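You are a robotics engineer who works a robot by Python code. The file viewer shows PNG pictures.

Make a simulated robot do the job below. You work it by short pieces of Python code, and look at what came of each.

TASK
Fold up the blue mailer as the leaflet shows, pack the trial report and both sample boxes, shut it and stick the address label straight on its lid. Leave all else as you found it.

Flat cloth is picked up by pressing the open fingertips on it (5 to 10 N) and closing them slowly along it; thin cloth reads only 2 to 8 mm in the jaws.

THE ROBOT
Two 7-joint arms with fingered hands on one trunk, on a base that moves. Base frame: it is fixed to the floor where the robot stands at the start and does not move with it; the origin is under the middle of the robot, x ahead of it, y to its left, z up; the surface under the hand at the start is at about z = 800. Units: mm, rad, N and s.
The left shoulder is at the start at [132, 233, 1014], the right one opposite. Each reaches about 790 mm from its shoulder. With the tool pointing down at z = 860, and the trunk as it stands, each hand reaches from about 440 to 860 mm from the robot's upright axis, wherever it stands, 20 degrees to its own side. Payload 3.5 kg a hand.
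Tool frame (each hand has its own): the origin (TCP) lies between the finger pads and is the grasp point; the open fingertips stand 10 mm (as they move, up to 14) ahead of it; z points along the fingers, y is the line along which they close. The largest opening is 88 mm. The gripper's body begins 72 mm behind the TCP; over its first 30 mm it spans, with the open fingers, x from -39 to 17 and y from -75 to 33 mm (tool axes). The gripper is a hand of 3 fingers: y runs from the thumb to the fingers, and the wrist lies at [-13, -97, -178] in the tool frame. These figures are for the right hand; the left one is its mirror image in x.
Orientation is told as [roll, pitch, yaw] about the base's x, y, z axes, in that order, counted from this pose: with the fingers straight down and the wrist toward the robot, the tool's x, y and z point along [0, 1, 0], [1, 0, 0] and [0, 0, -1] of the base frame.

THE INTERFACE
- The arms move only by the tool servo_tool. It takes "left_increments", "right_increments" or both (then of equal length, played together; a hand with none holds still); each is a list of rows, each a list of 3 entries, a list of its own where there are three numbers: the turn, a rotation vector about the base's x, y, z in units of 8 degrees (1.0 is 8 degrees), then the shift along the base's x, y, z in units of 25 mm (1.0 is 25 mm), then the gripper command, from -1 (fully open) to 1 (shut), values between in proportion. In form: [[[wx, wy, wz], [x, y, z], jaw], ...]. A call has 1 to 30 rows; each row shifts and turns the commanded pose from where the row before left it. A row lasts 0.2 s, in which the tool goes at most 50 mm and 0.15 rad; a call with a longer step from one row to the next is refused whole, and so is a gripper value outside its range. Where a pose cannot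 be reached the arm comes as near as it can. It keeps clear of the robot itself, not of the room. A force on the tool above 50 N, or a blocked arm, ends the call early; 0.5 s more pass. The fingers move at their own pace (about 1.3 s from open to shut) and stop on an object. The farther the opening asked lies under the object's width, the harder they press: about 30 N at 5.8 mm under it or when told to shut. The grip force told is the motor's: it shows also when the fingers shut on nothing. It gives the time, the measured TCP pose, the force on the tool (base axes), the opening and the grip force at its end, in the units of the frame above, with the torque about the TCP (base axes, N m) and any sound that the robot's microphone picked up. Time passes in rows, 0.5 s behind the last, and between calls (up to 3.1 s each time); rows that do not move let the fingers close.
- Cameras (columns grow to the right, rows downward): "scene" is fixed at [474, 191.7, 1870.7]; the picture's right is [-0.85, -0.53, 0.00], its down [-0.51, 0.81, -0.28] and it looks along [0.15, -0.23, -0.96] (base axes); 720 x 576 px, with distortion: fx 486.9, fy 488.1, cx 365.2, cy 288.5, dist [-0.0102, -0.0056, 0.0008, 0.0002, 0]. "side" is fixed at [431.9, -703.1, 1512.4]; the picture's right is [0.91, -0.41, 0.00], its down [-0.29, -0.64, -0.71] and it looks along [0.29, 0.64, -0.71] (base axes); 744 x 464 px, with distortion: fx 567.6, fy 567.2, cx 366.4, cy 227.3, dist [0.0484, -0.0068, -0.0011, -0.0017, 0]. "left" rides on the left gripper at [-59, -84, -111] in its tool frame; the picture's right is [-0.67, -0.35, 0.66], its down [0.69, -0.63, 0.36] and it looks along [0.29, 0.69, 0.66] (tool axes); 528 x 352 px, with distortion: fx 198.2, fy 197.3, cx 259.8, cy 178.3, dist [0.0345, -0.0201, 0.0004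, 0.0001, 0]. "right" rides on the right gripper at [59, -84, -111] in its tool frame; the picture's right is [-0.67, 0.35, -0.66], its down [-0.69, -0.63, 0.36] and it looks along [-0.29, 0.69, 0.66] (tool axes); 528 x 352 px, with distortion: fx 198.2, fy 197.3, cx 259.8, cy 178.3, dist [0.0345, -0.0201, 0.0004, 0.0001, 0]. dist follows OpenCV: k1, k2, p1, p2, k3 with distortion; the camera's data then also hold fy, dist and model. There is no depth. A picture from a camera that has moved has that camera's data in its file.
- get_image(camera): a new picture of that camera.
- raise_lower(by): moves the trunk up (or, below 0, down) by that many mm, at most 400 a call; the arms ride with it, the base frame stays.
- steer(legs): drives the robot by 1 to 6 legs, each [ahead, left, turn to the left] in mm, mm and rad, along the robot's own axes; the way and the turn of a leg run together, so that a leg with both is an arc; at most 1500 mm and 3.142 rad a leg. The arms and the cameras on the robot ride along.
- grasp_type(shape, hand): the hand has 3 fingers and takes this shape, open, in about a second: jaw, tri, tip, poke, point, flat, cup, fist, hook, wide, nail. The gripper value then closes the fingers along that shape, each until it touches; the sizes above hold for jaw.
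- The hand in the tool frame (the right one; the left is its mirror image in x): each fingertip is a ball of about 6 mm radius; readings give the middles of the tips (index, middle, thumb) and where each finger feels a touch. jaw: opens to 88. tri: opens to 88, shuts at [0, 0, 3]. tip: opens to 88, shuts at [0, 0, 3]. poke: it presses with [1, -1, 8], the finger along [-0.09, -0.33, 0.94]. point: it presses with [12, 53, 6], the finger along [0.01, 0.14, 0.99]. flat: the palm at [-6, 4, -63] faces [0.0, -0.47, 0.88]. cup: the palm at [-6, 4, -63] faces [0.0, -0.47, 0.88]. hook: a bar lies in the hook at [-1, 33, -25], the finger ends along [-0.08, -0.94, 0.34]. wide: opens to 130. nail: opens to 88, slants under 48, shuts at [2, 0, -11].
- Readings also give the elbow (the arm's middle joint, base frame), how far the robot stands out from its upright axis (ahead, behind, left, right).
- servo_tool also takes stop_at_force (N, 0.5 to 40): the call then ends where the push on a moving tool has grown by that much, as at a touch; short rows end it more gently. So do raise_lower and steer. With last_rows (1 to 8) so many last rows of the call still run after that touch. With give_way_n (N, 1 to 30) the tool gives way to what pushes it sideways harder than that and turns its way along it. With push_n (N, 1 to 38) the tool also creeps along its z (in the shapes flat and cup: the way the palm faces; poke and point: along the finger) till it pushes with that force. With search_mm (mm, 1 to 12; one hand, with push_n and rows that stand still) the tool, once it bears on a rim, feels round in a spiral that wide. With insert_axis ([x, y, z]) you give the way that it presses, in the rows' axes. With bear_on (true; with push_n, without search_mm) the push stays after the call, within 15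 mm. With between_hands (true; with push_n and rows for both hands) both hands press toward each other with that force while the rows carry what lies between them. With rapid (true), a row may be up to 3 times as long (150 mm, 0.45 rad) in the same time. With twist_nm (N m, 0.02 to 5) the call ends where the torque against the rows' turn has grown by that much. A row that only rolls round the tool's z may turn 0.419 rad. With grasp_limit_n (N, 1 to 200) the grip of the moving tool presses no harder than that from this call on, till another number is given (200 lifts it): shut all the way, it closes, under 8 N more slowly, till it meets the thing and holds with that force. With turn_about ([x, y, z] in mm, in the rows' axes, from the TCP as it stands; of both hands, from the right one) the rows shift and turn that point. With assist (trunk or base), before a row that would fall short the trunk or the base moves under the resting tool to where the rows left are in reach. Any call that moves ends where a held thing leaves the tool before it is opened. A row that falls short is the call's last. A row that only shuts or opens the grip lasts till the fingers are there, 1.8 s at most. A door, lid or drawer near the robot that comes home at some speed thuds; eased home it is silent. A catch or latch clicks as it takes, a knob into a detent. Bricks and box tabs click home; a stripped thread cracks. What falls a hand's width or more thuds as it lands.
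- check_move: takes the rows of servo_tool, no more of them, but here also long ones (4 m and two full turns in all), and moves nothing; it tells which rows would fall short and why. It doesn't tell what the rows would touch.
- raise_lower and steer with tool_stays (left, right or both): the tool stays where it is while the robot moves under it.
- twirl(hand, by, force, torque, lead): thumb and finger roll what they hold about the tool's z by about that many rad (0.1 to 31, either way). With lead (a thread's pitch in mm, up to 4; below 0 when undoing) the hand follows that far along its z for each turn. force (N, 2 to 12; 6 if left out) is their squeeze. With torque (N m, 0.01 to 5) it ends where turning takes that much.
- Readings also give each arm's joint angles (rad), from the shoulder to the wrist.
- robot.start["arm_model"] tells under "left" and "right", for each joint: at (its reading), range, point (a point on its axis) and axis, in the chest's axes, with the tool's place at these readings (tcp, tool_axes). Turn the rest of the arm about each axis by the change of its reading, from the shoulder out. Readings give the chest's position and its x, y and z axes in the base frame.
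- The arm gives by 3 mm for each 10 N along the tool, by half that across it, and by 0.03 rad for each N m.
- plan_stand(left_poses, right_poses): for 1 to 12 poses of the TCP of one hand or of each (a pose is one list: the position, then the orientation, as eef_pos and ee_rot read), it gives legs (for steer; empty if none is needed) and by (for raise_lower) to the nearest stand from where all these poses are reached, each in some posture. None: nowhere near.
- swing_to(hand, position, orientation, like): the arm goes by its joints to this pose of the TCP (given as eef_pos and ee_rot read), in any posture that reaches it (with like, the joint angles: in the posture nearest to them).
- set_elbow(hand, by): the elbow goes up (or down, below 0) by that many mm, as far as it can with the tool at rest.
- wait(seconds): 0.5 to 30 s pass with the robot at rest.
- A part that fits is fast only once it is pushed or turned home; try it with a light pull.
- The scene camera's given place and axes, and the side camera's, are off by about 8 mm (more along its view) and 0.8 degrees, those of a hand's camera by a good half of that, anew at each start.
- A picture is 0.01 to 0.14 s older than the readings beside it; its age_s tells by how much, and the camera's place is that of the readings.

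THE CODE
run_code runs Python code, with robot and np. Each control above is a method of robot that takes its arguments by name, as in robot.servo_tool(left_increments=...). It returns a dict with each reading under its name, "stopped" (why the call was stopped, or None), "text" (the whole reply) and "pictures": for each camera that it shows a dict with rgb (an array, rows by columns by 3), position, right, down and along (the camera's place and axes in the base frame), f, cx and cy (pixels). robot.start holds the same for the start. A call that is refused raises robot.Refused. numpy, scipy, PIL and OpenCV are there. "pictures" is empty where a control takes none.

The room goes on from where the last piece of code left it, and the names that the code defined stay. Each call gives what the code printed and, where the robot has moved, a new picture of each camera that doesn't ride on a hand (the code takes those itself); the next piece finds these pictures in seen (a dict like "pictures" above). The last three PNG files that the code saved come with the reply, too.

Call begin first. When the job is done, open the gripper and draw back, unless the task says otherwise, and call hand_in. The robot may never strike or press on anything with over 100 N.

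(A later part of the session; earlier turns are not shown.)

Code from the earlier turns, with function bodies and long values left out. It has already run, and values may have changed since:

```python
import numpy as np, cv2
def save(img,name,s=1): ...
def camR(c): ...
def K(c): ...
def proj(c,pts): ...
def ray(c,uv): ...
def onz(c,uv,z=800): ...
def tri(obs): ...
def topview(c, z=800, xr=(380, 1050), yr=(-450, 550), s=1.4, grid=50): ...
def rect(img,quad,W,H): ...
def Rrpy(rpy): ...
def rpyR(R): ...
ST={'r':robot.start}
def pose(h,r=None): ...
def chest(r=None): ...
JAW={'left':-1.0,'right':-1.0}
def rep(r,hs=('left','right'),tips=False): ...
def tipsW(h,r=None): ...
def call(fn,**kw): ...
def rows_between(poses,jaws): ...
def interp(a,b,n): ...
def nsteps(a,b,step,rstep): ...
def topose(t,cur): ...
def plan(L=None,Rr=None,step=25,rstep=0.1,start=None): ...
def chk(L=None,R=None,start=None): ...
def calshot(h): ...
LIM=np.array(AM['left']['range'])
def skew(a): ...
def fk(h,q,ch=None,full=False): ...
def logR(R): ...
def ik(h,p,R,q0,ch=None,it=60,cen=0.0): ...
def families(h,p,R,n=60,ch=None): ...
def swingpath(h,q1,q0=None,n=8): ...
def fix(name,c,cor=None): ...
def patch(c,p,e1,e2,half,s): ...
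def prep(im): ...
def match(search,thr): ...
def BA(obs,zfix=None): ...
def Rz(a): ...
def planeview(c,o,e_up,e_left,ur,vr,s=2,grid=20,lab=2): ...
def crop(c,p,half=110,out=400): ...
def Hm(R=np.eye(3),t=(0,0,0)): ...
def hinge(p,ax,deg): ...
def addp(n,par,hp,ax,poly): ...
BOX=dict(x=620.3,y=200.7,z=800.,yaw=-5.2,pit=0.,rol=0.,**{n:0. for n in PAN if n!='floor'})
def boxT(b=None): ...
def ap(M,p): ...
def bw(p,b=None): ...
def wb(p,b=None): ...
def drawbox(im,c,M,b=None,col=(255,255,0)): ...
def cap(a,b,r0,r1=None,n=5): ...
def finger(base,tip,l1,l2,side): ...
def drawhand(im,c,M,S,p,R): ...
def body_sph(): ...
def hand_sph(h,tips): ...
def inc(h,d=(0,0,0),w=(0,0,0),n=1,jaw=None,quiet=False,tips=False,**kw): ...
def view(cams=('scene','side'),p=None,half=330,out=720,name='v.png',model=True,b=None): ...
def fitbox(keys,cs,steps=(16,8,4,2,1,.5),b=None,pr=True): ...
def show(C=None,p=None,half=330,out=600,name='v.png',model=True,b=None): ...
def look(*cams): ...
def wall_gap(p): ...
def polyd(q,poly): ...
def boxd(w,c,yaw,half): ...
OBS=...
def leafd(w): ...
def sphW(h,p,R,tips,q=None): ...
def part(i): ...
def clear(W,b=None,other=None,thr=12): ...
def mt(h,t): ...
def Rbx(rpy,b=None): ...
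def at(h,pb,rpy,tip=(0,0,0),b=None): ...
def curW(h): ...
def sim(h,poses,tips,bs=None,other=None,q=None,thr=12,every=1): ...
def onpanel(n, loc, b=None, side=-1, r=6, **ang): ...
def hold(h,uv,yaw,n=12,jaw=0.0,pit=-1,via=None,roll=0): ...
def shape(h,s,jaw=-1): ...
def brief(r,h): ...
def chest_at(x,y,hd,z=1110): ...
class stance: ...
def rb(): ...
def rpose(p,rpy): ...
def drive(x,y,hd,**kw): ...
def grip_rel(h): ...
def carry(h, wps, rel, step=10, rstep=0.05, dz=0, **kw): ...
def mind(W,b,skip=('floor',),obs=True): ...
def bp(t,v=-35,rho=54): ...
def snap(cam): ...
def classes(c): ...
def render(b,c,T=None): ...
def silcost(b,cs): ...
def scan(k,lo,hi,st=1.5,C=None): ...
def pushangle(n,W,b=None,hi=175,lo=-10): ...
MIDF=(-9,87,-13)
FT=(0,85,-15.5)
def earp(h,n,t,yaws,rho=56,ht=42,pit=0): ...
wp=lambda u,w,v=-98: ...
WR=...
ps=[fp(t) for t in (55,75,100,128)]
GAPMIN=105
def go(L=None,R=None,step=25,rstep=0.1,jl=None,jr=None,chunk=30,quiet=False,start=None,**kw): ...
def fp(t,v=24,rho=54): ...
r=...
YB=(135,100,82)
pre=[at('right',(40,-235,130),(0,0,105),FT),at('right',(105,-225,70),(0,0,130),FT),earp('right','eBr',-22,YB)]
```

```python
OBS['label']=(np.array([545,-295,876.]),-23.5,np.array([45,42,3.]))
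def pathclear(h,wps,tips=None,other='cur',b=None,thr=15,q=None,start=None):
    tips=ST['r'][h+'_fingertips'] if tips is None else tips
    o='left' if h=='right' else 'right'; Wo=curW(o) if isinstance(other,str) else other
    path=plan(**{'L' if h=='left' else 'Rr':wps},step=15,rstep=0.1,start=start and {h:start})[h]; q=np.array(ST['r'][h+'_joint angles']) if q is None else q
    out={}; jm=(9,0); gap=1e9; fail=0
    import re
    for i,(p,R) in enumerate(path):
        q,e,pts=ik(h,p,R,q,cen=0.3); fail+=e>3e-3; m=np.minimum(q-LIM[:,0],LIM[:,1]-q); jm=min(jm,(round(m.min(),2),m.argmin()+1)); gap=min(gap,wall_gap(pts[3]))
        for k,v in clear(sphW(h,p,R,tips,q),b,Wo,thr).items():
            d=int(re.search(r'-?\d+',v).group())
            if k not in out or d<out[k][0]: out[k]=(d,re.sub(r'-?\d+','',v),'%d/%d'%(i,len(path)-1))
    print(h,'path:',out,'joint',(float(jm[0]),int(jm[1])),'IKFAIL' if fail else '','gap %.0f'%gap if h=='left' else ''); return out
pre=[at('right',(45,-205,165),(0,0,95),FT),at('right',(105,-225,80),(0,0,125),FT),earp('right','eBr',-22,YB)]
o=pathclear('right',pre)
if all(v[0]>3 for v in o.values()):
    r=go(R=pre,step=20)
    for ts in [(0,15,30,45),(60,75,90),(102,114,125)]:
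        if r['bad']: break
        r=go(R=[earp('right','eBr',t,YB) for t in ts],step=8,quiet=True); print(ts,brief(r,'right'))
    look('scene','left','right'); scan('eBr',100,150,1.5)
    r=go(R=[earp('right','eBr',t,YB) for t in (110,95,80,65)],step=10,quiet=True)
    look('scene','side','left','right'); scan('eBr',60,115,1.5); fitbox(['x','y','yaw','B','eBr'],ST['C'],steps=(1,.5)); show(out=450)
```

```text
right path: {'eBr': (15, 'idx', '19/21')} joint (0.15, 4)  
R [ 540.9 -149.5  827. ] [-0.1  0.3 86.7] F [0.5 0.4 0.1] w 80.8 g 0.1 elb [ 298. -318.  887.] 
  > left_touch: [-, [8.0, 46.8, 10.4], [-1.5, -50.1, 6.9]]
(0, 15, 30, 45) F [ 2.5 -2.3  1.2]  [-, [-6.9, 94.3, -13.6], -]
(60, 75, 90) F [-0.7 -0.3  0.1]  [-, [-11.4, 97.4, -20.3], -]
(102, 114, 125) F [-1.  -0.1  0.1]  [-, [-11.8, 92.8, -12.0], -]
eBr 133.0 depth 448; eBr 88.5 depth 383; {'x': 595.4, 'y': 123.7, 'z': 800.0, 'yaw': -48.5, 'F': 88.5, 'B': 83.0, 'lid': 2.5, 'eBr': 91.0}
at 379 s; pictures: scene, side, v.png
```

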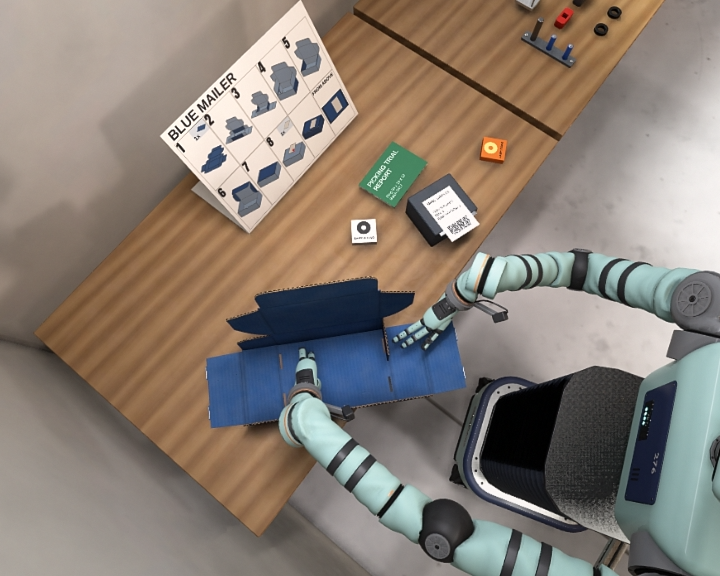

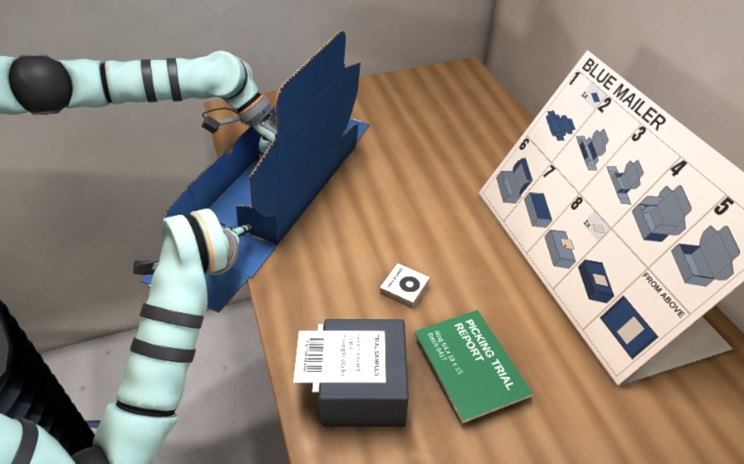

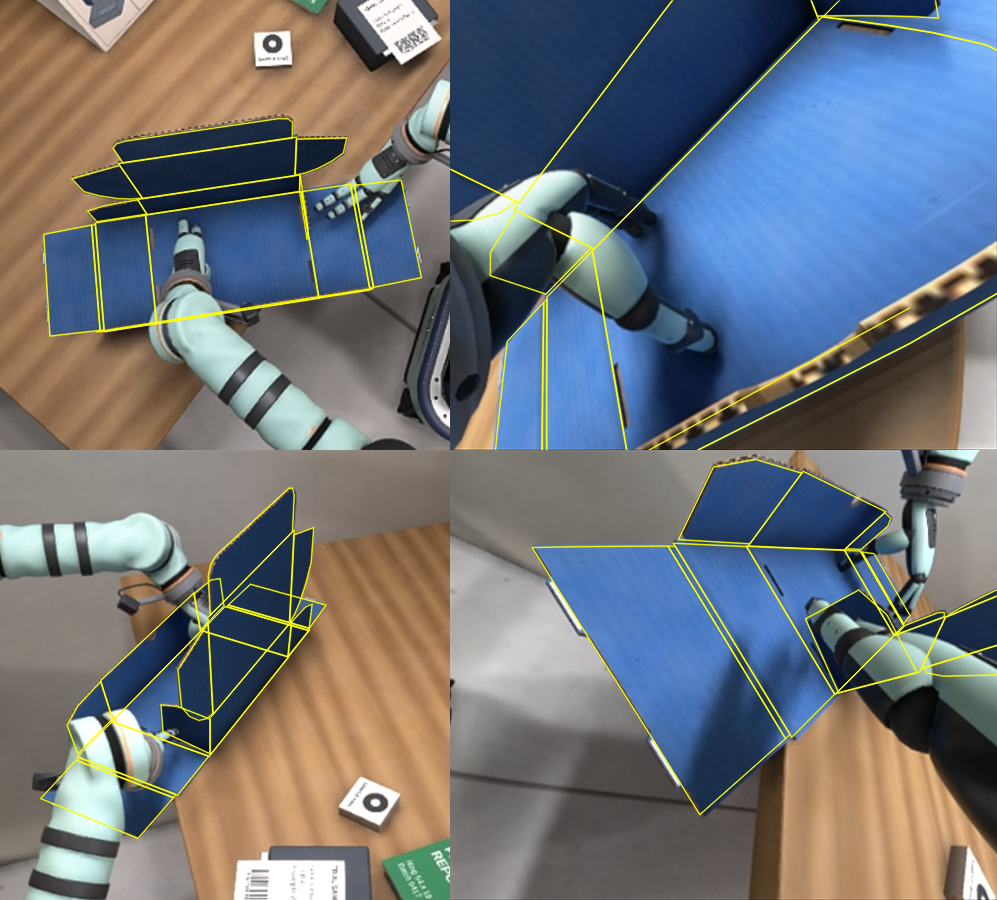

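```python
YF=(66,88,105)
pre=[at('right',(0,-190,60),(0,0,100),FT),at('right',(-45,-215,60),(0,0,80),FT),at('right',(-108,-212,50),(0,0,66),FT),earp('right','eFr',-22,YF)]
o=pathclear('right',pre); chk(R=pre+[earp('right','eFr',t,YF) for t in(45,90,130)])
print(pushangle('eFr',sphW('right',*earp('right','eFr',130,YF),'flat')), clear(sphW('right',*earp('right','eFr',130,YF),'flat'),dict(BOX,eFr=133),curW('left')))
look('scene','side'); fitbox(['B','lid'],ST['C'],steps=(1,.5))
```

```text
right path: {'eBr': (15, 'mid', '0/21'), 'eFr': (9, 'mid', '15/21')} joint (0.1, 4)  
every row is in reach
right fingertips at the last pose, as now bent (base frame): [[495.0, 94.0, 850.0], [516.0, 91.0, 846.0], [457.0, 81.0, 869.0]]
132.0 {'eFr': 'idx1'}
{'x': 595.4, 'y': 123.7, 'z': 800.0, 'yaw': -48.5, 'F': 88.5, 'B': 83.0, 'lid': 2.0, 'eBr': 91.0}
at 379 s; pictures: scene, side
```

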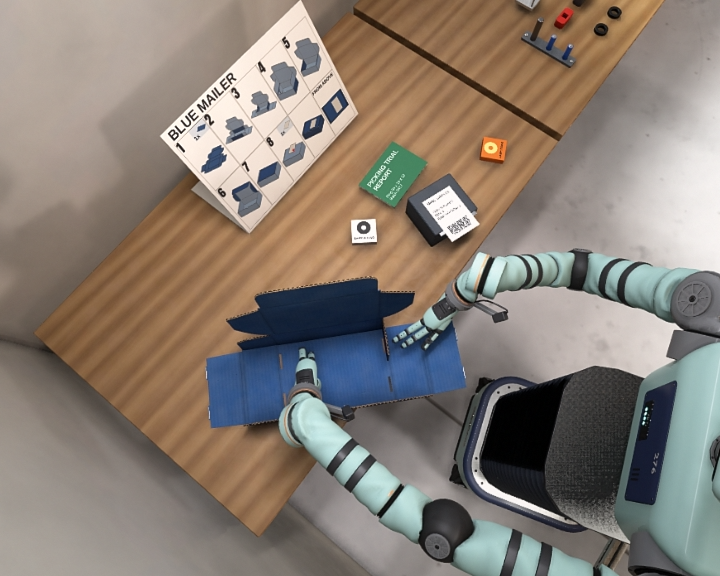

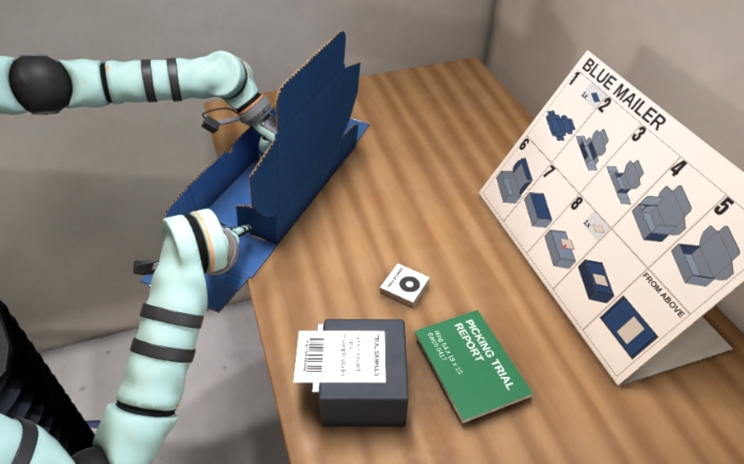

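```python
r=go(R=pre,step=20)
ht=lambda t: np.interp(t,[0,90,135],[42,38,26])
for ts in [(0,15,30,45),(60,75,90),(104,118,132)]:
    if r['bad']: break
    r=go(R=[earp('right','eFr',t,YF,ht=ht(t)) for t in ts],step=8,quiet=True); print(ts,brief(r,'right'))
look('scene','left','right'); scan('eFr',100,150,1.5)
r=go(R=[earp('right','eFr',t,YF,ht=26) for t in (115,98,80,60)],step=10,quiet=True)
r=go(R=at('right',(-10,-200,70),(0,0,95),FT),quiet=True)
look('scene','side','left','right'); scan('eFr',60,115,1.5); scan('F',70,100,1); fitbox(['x','y','yaw','B','F','eBr','eFr'],ST['C'],steps=(1,.5)); show(out=450,half=260)
```

```text
R [315.3  70.5 825.7] [ 0.1  0.1 17.6] F [-0.6  0.5  0.1] w 0.0 g 0.1 elb [ 220. -207.  839.] 
  > left_touch: [-, [8.6, 48.9, 8.4], [-2.5, -50.7, 6.8]]
(0, 15, 30, 45) F [-1.2 -1.3  0.5]  [-, [-13.9, 93.3, -14.8], -]
(60, 75, 90) F [ 0.8 -0.9 -0.1]  [-, [-5.9, 94.7, -14.9], -]
(104, 118, 132) F [ 0.3 -0.8  1. ]  [[12.8, 87.0, -18.9], -, -]
eFr 133.0 depth 167; eFr 90.0 depth 450; F 85.0 depth 7715; {'x': 596.4, 'y': 123.7, 'z': 800.0, 'yaw': -48.4, 'F': 84.0, 'B': 83.0, 'lid': 2.0, 'eFr': 88.5, 'eBr': 90.0}
at 394 s; pictures: scene, side, v.png
```

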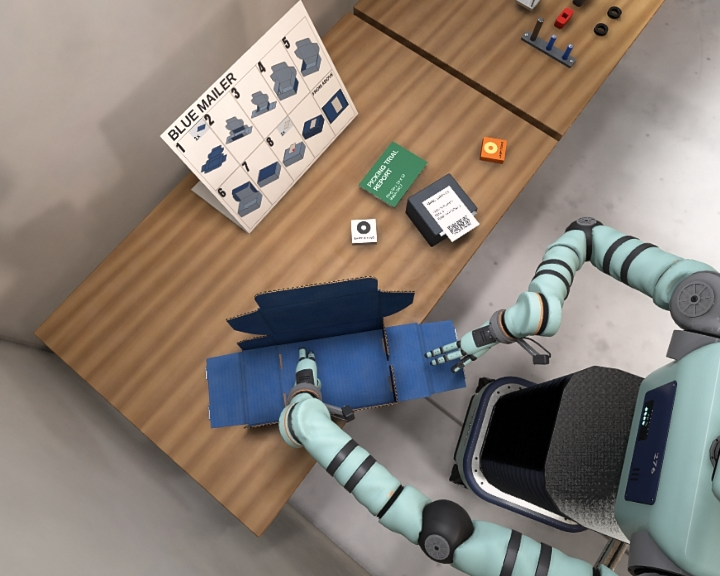

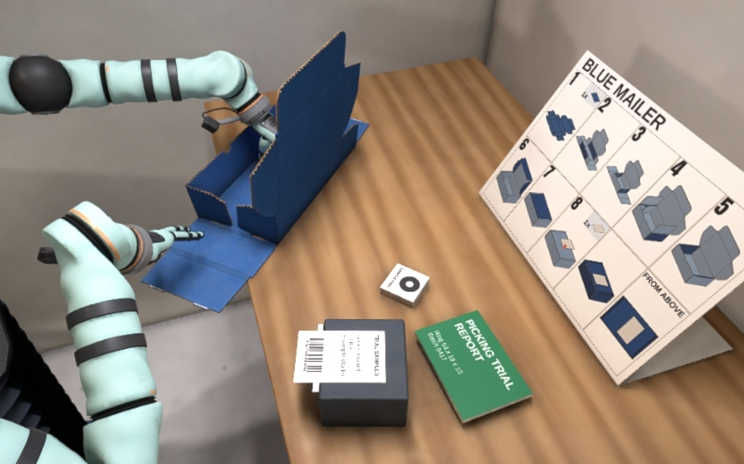

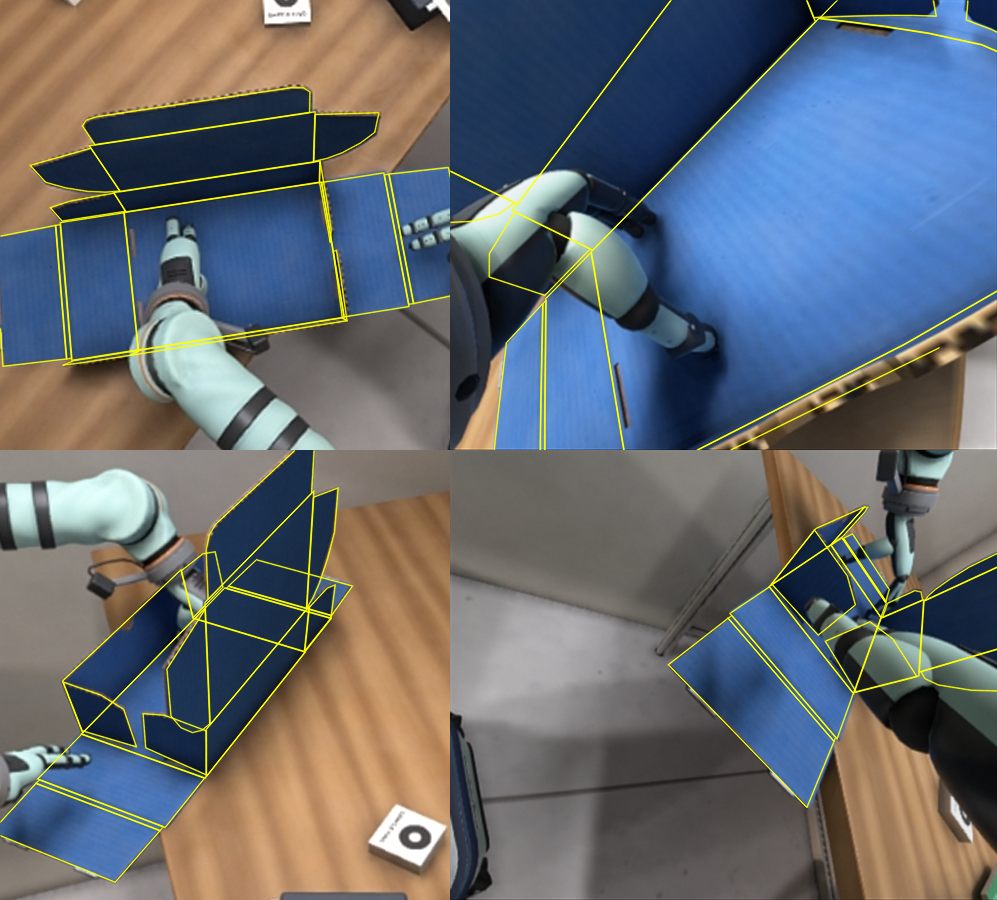

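```python
def sidep(h,al,ph,pit,rho=50,u=5,tip=FT,yaw=90):
    c='r' if h=='right' else 'l'; s=-1 if c=='r' else 1
    return at(h,onpanel('I'+c,(u,s*(203.3+rho)),**{'S'+c:al,'P'+c:ph/2,'I'+c:ph/2}),(0,pit,-s*yaw),tip)
SEQ=[(-9,0,-22),(0,0,-22),(10,8,-22),(20,14,-20),(33,20,-18),(46,25,-15),(60,28,-12),(74,30,-10),(87,33,-8)]
pre=[at('right',(0,-285,50),(0,-10,95),FT),at('right',(5,-300,10),(0,-20,92),FT),at('right',(5,-298,-30),(0,-22,90),FT),sidep('right',*SEQ[0])]
o=pathclear('right',pre); chk(R=pre+[sidep('right',*s) for s in SEQ])
sim('right',[sidep('right',*s) for s in SEQ[::2]+[(90,70,-5),(90,105,0)]],'flat',[dict(Sr=max(0,s[0]),Pr=s[1]/2,Ir=s[1]/2) for s in SEQ[::2]+[(90,70,-5),(90,105,0)]],curW('left'),thr=20);
```

```text
right path: {'Ir': (-4, 'mid', '17/17')} joint (0.0, 2) IKFAIL 
right hand would fall short: row 1, 2 (row 1: joint 4 at its end (1 is at the shoulder); short by 36.0 mm and 0.07 rad; another posture of the arm reaches the last pose; with assist the robot looks for a place from which the rows are in reach)
right fingertips at the last pose, as now bent (base frame): [[512.0, 57.0, 936.0], [530.0, 47.0, 929.0], [470.0, 52.0, 951.0]]
0 [358. -95. 727.]  j4:0.26 elb [ 109. -459.  858.] {'Ir': 'mid-3'}
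1 [357. -96. 778.]  j4:0.10 elb [ 122. -464.  864.] {'Ir': 'mid-8'}
2 [374. -80. 842.]  j4:0.01 elb [ 184. -431.  857.] {'Ir': 'mid-1'}
3 [413. -46. 891.]  j4:0.13 elb [ 266. -364.  869.] {'Ir': 'mid-2'}
4 [460.  -4. 904.]  j4:0.39 elb [ 312. -314.  894.] {'Ir': 'mid-3'}
5 [483.  16. 885.]  j4:0.56 elb [ 320. -295.  900.] {'Ir': 'mid-3'}
6 [487.  20. 861.]  j4:0.66 elb [ 322. -286.  902.] {'Sr': 'thumb19', 'Pr': 'thumb15', 'Ir': 'mid-2'}
at 394 s; pictures: scene, side
```

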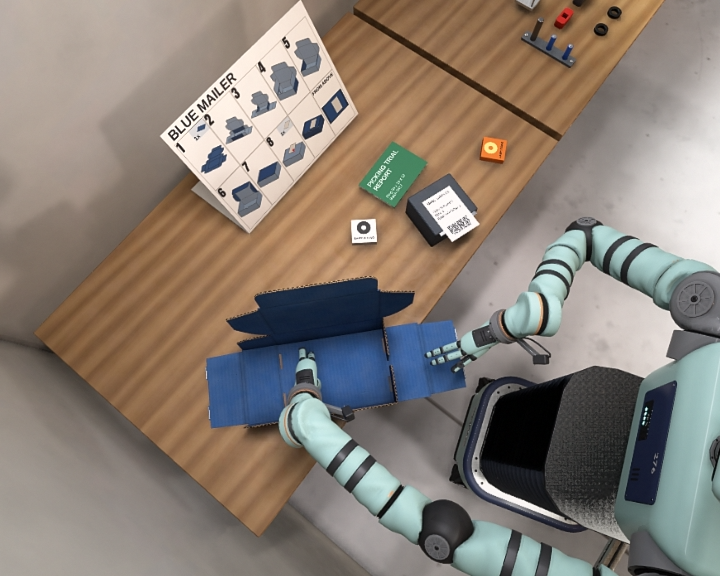

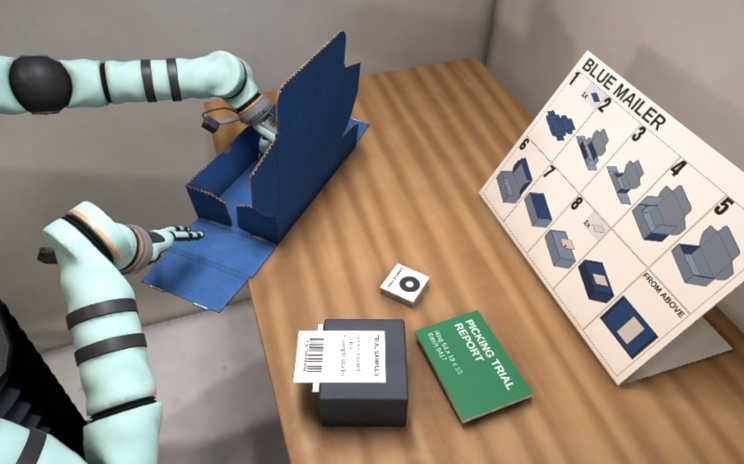

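```python
inc('left',(0,0,20),n=2,quiet=True)
drive(-45,-55,-2,tool_stays='both')
hold('left',(0,45),3,n=20,jaw=-0.8)
fitbox(['x','y','yaw','B','F'],look('scene','side','left','right'),steps=(1,.5))
o=pathclear('right',pre); chk(R=pre+[sidep('right',*s) for s in SEQ])
```

```text
[-41.1, -56.7, 0.214] [752.0, 257.0, 302.0, 475.0]
L [633.8 152.1 819.9] [ -0.2  -1.3 -45.8] F [0.1 0.6 0.3] w 76.7 g 0.0 elb [ 288.  222. 1054.] gap 332
R [381.9 -63.3 851.8] [-0.2  0.2 46.8] F [-0.7  0.3 -0.1] w 80.4 g 0.0 elb [ 277. -398.  905.] 
  > cut short: leg 1
L [628.9 153.5 811.8] [  0.2  -1.1 -45.4] F [-1.3  2.1 21.6] w 74.4 g 0.0 elb [ 286.  226. 1043.] gap 329
   tips [[657.2, 116.9, 809.7], [667.4, 127.0, 810.2], [595.9, 186.9, 809.3]]
  > left_touch: [-, [7.8, 47.3, 8.4], [-3.1, -51.7, 7.0]]
{'x': 597.4, 'y': 123.2, 'z': 800.0, 'yaw': -48.3, 'F': 84.0, 'B': 83.5, 'lid': 2.0, 'eFr': 88.5, 'eBr': 90.0}
right path: {'Ir': (-4, 'mid', '17/17')} joint (0.0, 4) IKFAIL 
right hand would fall short: row 1, 2 (row 1: joint 4 at its end (1 is at the shoulder); short by 27.0 mm and 0.052 rad; another posture of the arm reaches the last pose; with assist the robot looks for a place from which the rows are in reach)
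right fingertips at the last pose, as now bent (base frame): [[514.0, 55.0, 935.0], [531.0, 46.0, 928.0], [471.0, 50.0, 950.0]]
at 402 s; pictures: scene, side
```

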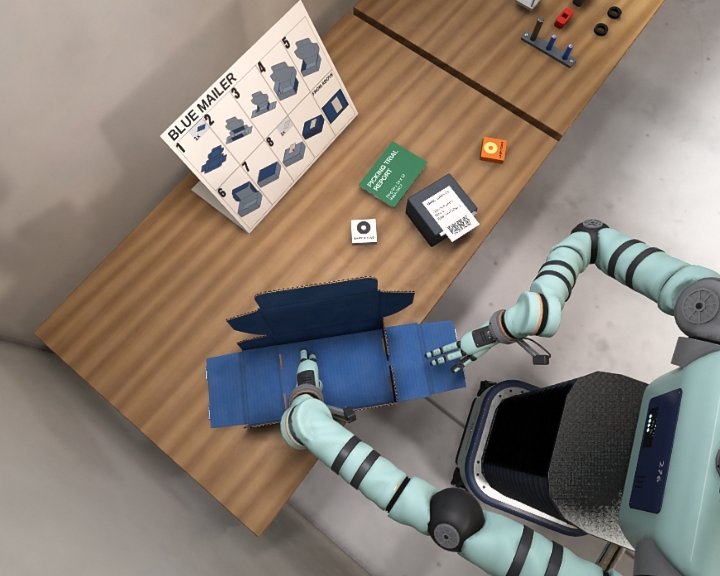

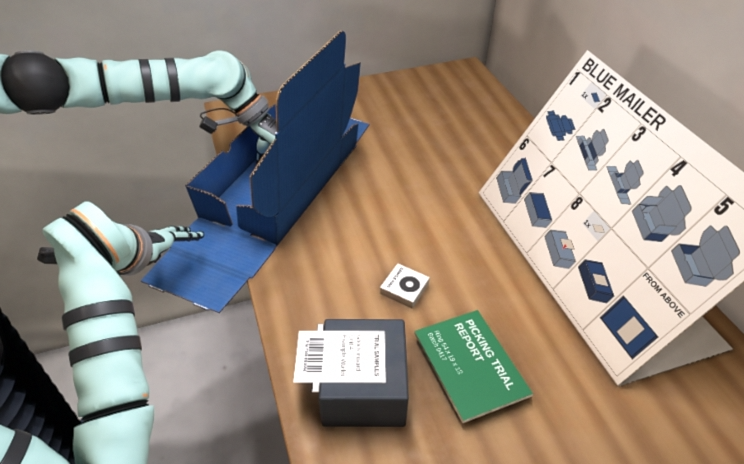

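```python
inc('left',(0,0,20),n=2,quiet=True)
r=call('steer',legs=[[0,0,-0.27]],tool_stays='both'); rep(r); print(r['robot x, y, heading'],r['left_joint angles'])
hold('left',(0,45),3,n=20,jaw=-0.8)
o=pathclear('right',pre); chk(R=pre+[sidep('right',*s) for s in SEQ])
```

```text
L [629.1 149.9 820.8] [  0.1  -1.1 -46.2] F [ 0.2 -0.8  0.2] w 78.3 g 0.1 elb [ 296.  330. 1005.] gap 225
R [381.6 -66.2 851.5] [-0.1  0.2 46.3] F [-0.3  0.8 -0.8] w 80.4 g 0.1 elb [ 231. -391.  906.] 
[-43.9, -55.1, -0.066] [1.063, 0.852, -0.702, 1.162, 1.717, -1.147, -0.131]
L [629.4 149.8 809.8] [  0.2  -1.4 -45.1] F [-0.7  0.8 19.1] w 75.8 g 0.1 elb [295. 323. 998.] gap 231
   tips [[657.9, 113.3, 807.9], [667.2, 123.7, 808.6], [596.6, 183.6, 806.3]]
  > left_touch: [-, [7.8, 46.8, 9.5], [-1.7, -53.7, 6.2]]
right path: {'Ir': (-4, 'mid', '17/17')} joint (0.13, 4)  
every row is in reach
right fingertips at the last pose, as now bent (base frame): [[513.0, 56.0, 937.0], [531.0, 47.0, 930.0], [471.0, 51.0, 951.0]]
at 411 s; pictures: scene, side
```

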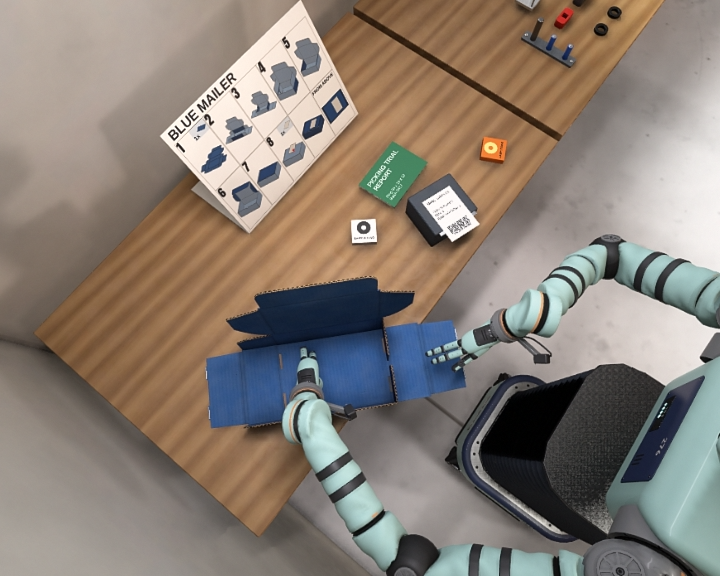

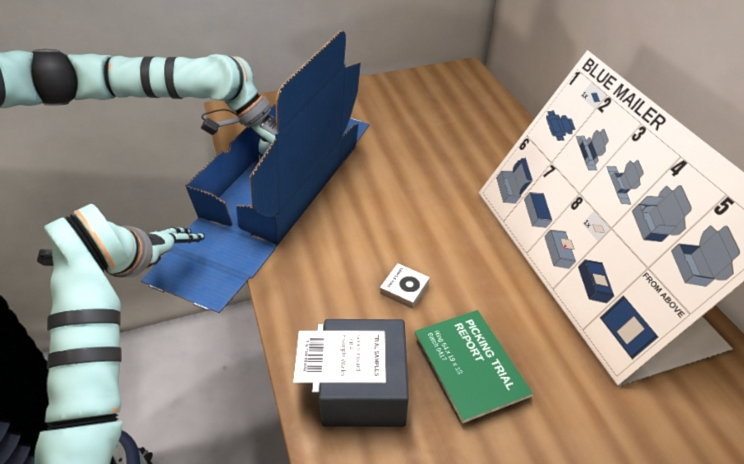

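```python
r=go(R=pre,step=18)
for ss in [SEQ[1:4],SEQ[4:7],SEQ[7:]]:
    if r['bad']: break
    r=go(R=[sidep('right',*s) for s in ss],step=10,quiet=True); print(ss[-1],brief(r,'right'))
BOX.update(Sr=87,Pr=16,Ir=16)
look('scene','side','left','right'); fitbox(['Sr',('Pr','Ir'),('Sr','-Pr','-Ir'),'x','y','yaw','B','F'],ST['C'],steps=(4,2,1)); show(out=450,half=260)
```

```text
R [358.8 -94.5 727.4] [ -0.5 -21.7  42. ] F [ 1.  -0.1  0.4] w 80.4 g 0.0 elb [  64. -424.  832.] 
  > left_touch: [-, [7.9, 47.6, 9.0], [-3.1, -51.9, 7.2]]
(20, 14, -20) F [ 0.3 -0.4 -1.2]  [-, [-9.3, 86.8, -34.0], -]
(60, 28, -12) F [ 0.3 -1.8  0.2]  [-, [-8.0, 95.1, -15.1], -]
(87, 33, -8) F [-0.1 -1.9  1.2]  [-, [-8.7, 97.5, -17.7], -]
{'x': 598.4, 'y': 123.2, 'z': 800.0, 'yaw': -48.3, 'F': 84.0, 'B': 83.5, 'lid': 2.0, 'eFr': 88.5, 'eBr': 90.0, 'Sr': 88.0, 'Pr': 16.0, 'Ir': 16.0}
at 422 s; pictures: scene, side, v.png
```

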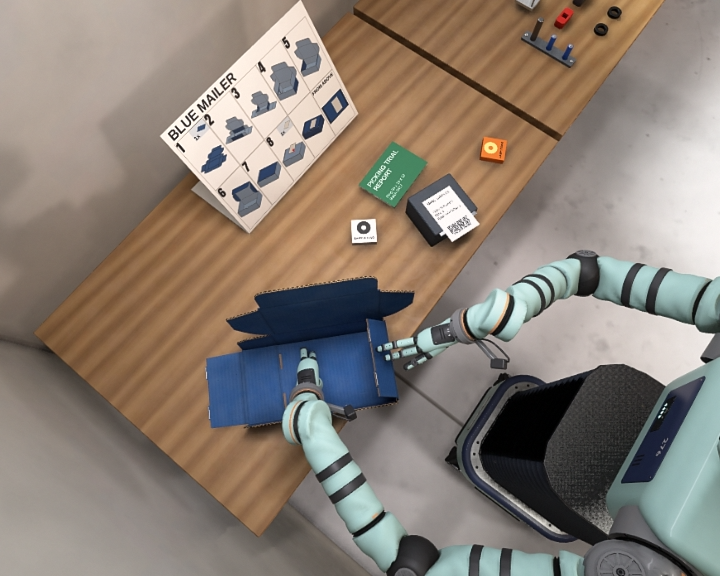

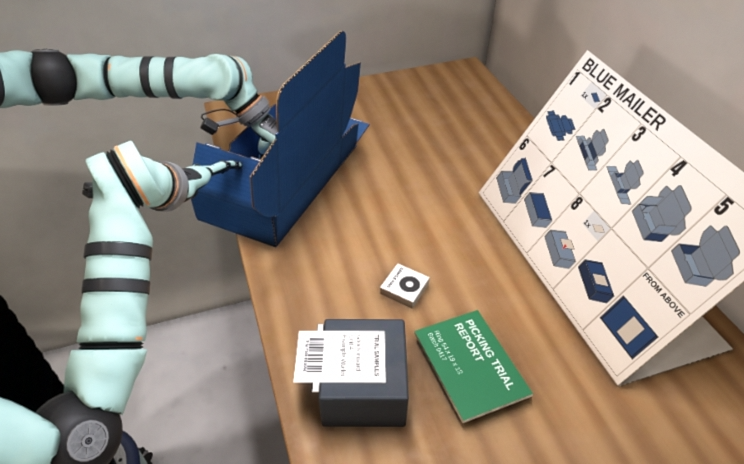

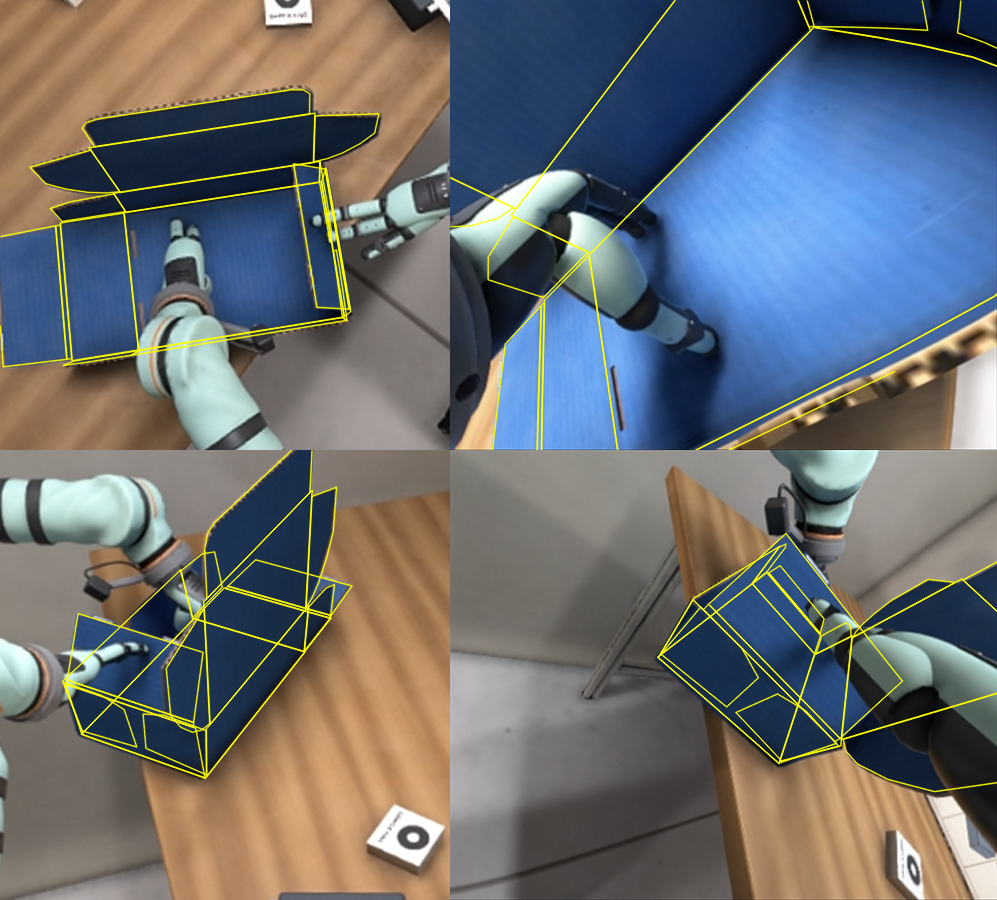

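```python
for ss in [[(90,45,-6),(91,58,-4)],[(91,72,-2),(91,86,0)],[(90,98,2),(90,110,4)]]:
    r=go(R=[sidep('right',*s) for s in ss],step=7,quiet=True); print(ss[-1],brief(r,'right'))
    if r['bad'] or np.linalg.norm(r['right_force'])>12: break
BOX.update(Sr=90,Pr=55,Ir=55)
look('scene','side','left','right'); fitbox(['Sr',('Pr','Ir'),('Sr','-Pr','-Ir'),'x','y','yaw','B','F'],ST['C'],steps=(4,2,1)); show(out=500,half=170,p=bw([0,-80,60]))
```

```text
(91, 58, -4) F [-0.5 -1.7  1.1]  [-, [-9.2, 89.9, -11.0], -]
(91, 86, 0) F [-0.4  0.1  2. ]  [-, [-10.3, 91.0, -13.4], -]
(90, 110, 4) F [0.  0.9 1.7]  [-, [-9.2, 89.0, -11.7], -]
{'x': 599.4, 'y': 123.2, 'z': 800.0, 'yaw': -48.3, 'F': 84.0, 'B': 84.5, 'lid': 2.0, 'eFr': 88.5, 'eBr': 90.0, 'Sr': 85.0, 'Pr': 62.0, 'Ir': 62.0}
at 426 s; pictures: scene, side, v.png
```

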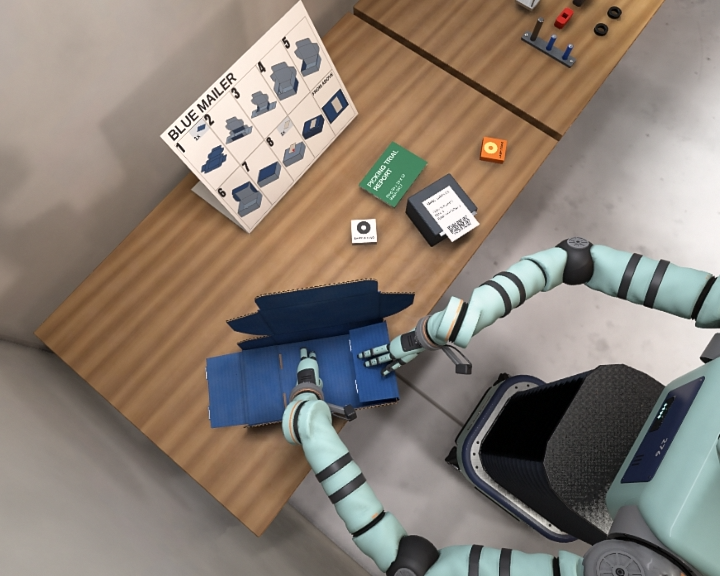

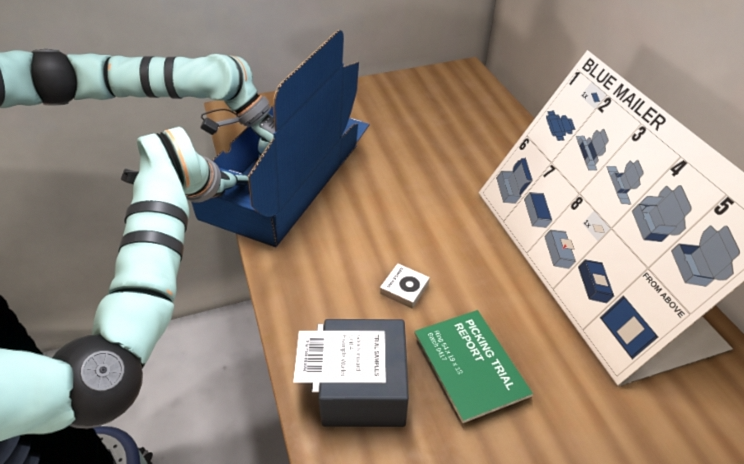

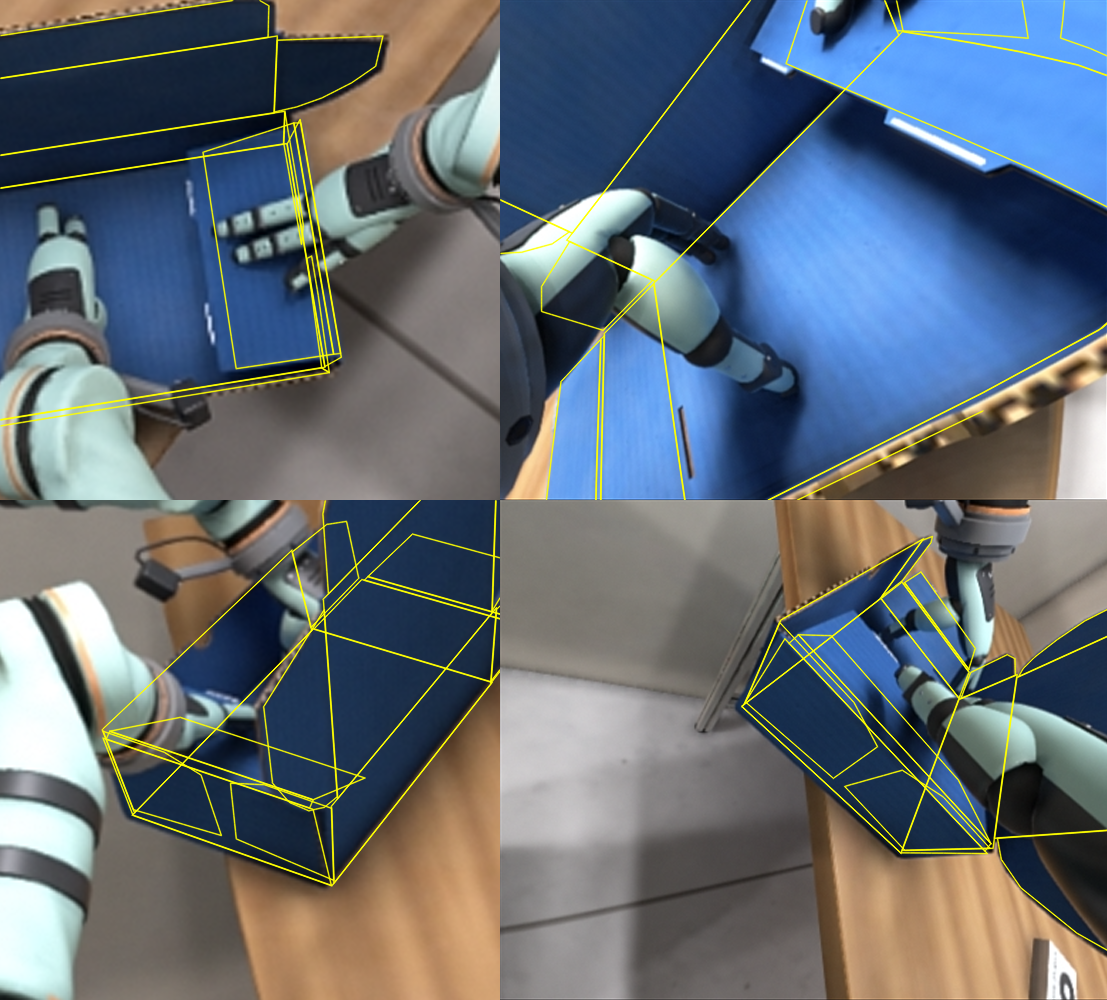

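```python
BOX.update(x=597,Pr=56,Ir=56,Sr=88)
r=go(R=[sidep('right',*s) for s in [(88,122,12),(86,134,20)]],step=6,quiet=True); print(brief(r,'right'))
r=go(R=[sidep('right',*s) for s in [(86,115,10),(84,95,4),(75,75,0),(62,60,-5),(50,45,-8)]],step=10,quiet=True); print(brief(r,'right'))
BOX.update(Sr=58,Pr=40,Ir=40)
look('scene','side','left','right'); fitbox(['Sr',('Pr','Ir'),('Sr','-Pr','-Ir')],ST['C'],steps=(8,4,2,1)); show(out=500,half=170,p=bw([0,-80,60]))
```

```text
F [0.9 2.7 0.9]  [[9.1, 79.5, -15.2], [-10.0, 89.4, -13.2], -]
F [ 0.1 -0.5  0.1] 
{'x': 597.0, 'y': 123.2, 'z': 800.0, 'yaw': -48.3, 'F': 84.0, 'B': 84.5, 'lid': 2.0, 'eFr': 88.5, 'eBr': 90.0, 'Sr': 66.0, 'Pr': 36.0, 'Ir': 36.0}
at 432 s; pictures: scene, side, v.png
```

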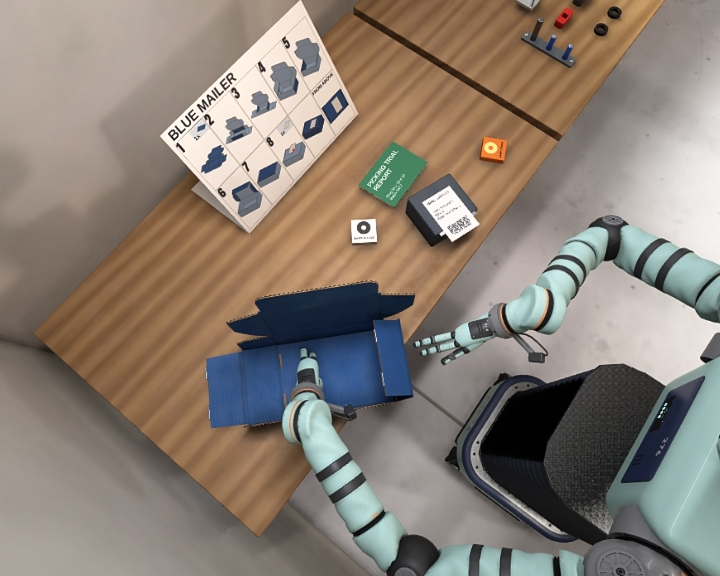

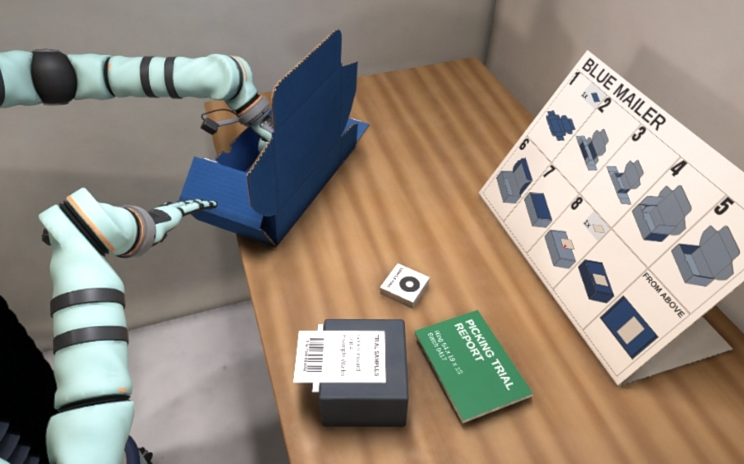

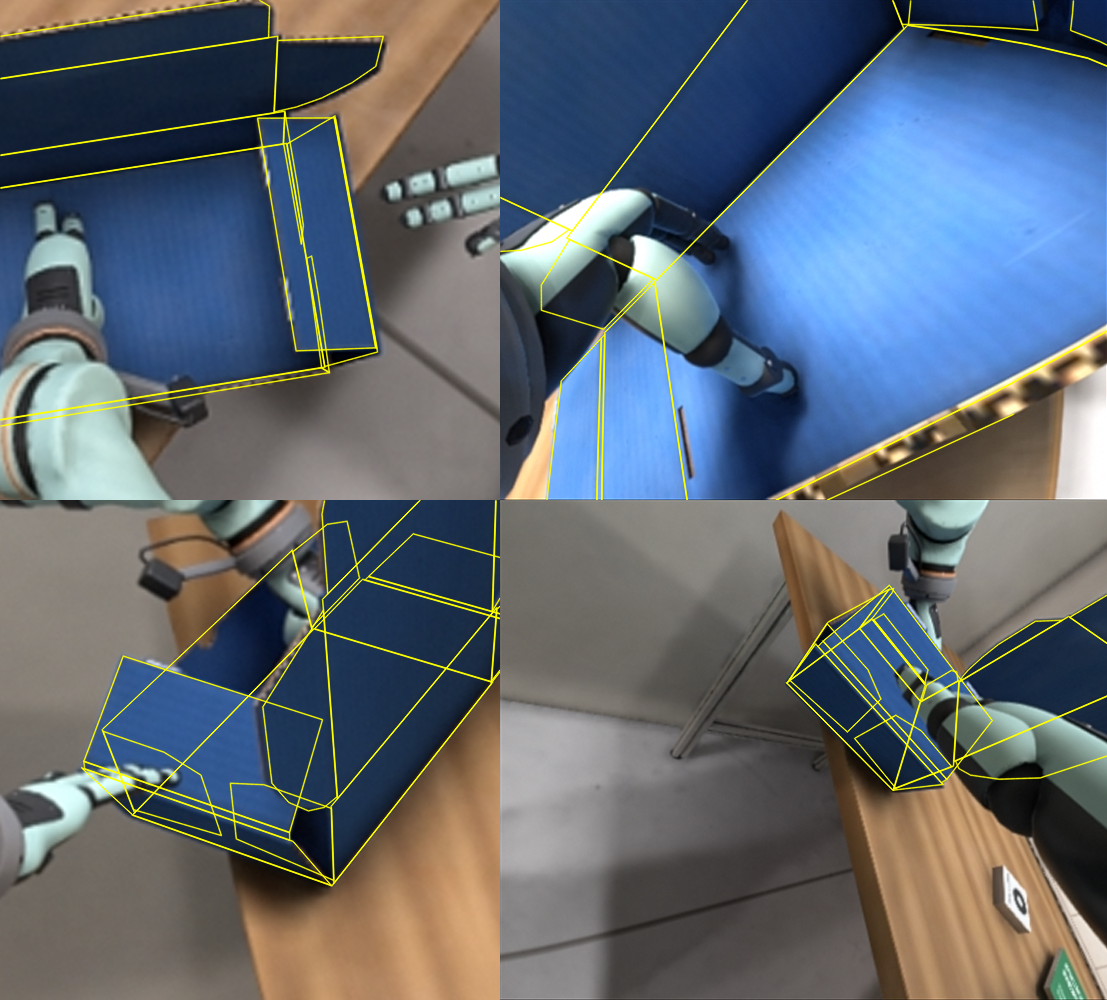

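```python
def rollp(h,al,ph,rf=46,rt=38,u=3,pmin=-48,extra=0,pmax=8):
    c='r' if h=='right' else 'l'; s=-1 if c=='r' else 1; ang={'S'+c:al,'P'+c:ph/2,'I'+c:ph/2}
    f=onpanel('I'+c,(u,s*(203.3+rf)),**ang); t=onpanel('S'+c,(u,s*(120.5+rt)),**ang); d=f-t
    pit=-np.degrees(np.arctan2(d[2],-s*d[1])); L=np.linalg.norm(d)
    if pit<pmin: pit=pmin; L=100
    if pit>pmax: pit=pmax; L=abs(d[1])
    L=min(100,L+extra); jaw=float(np.clip(1-2*(L-12)/88,-1,1))
    return at(h,f,(0,pit,-s*90),(-2,L/2,3)),jaw,pit,L
def jtips(h,L): return [mt(h,(5,L/2-.5,2.5)),mt(h,(-9,L/2,3)),mt(h,(0,-L/2,2))]
RS=[(52,62),(66,72),(80,78),(89,85),(90,100),(90,115),(90,130),(90,145),(90,160),(90,170),(90,180)]
q=None
for al,ph in RS:
    ps,jaw,pit,L=rollp('right',al,ph,rf=np.interp(ph,[110,170],[48,43])); print(al,ph,'jaw %.2f pit %.0f L %.0f'%(jaw,pit,L),end=' ')
    q,_=sim('right',[ps],jtips('right',L),[dict(Sr=max(al,66),Pr=max(ph,72)/2,Ir=max(ph,72)/2)],curW('left'),q=q,thr=8)
```

```text
52 62 jaw -1.00 pit -48 L 100 0 [455.  -5. 880.]  j4:0.56 elb [ 166. -378.  851.] {}
66 72 jaw -1.00 pit -48 L 100 0 [482.  19. 880.]  j4:0.70 elb [ 188. -354.  858.] {'Ir': 'mid0'}
80 78 jaw -1.00 pit -48 L 100 0 [504.  39. 872.]  j2:0.63 elb [ 202. -331.  863.] {'Ir': 'mid-0'}
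89 85 jaw -0.55 pit -44 L 80 0 [522.  55. 869.]  j2:0.61 elb [ 225. -317.  881.] {'eFr': 'thumb6', 'eBr': 'thumb6', 'Sr': 'thumb1', 'Ir': 'mid0'}
90 100 jaw -0.40 pit -35 L 74 0 [523.  56. 863.]  j2:0.64 elb [ 252. -317.  907.] {'eFr': 'thumb5', 'eBr': 'thumb5', 'Sr': 'thumb1', 'Ir': 'mid0'}
90 115 jaw -0.21 pit -26 L 65 0 [523.  56. 857.]  j2:0.64 elb [ 270. -312.  929.] {'eFr': 'thumb5', 'eBr': 'thumb5', 'Sr': 'thumb0', 'Ir': 'idx-0'}
90 130 jaw 0.00 pit -18 L 56 0 [521.  54. 851.]  j2:0.63 elb [ 283. -303.  948.] {'eFr': 'thumb5', 'eBr': 'thumb5', 'Sr': 'thumb0', 'Ir': 'idx-0'}
90 145 jaw 0.23 pit -10 L 46 0 [519.  52. 847.]  j2:0.61 elb [ 294. -291.  965.] {'eFr': 'thumb5', 'eBr': 'thumb5', 'Sr': 'thumb0', 'Ir': 'idx-0'}
90 160 jaw 0.47 pit -2 L 35 0 [515.  49. 843.]  j2:0.58 elb [ 302. -276.  982.] {'eFr': 'thumb5', 'eBr': 'thumb5', 'Sr': 'thumb0', 'Ir': 'idx-0'}
90 170 jaw 0.63 pit 3 L 28 0 [513.  47. 842.]  j2:0.55 elb [ 306. -264.  993.] {'eFr': 'thumb5', 'eBr': 'thumb5', 'Sr': 'thumb-0', 'Pr': 'thumb7', 'Ir': 'idx-0'}
90 180 jaw 0.80 pit 8 L 21 0 [510.  45. 840.]  j2:0.52 elb [ 308. -251. 1002.] {'eFr': 'thumb4', 'eBr': 'mid3', 'Sr': 'thumb-0', 'Pr': 'thumb6', 'Ir': 'idx-0'}
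at 432 s; pictures: none, as the robot has not moved
```

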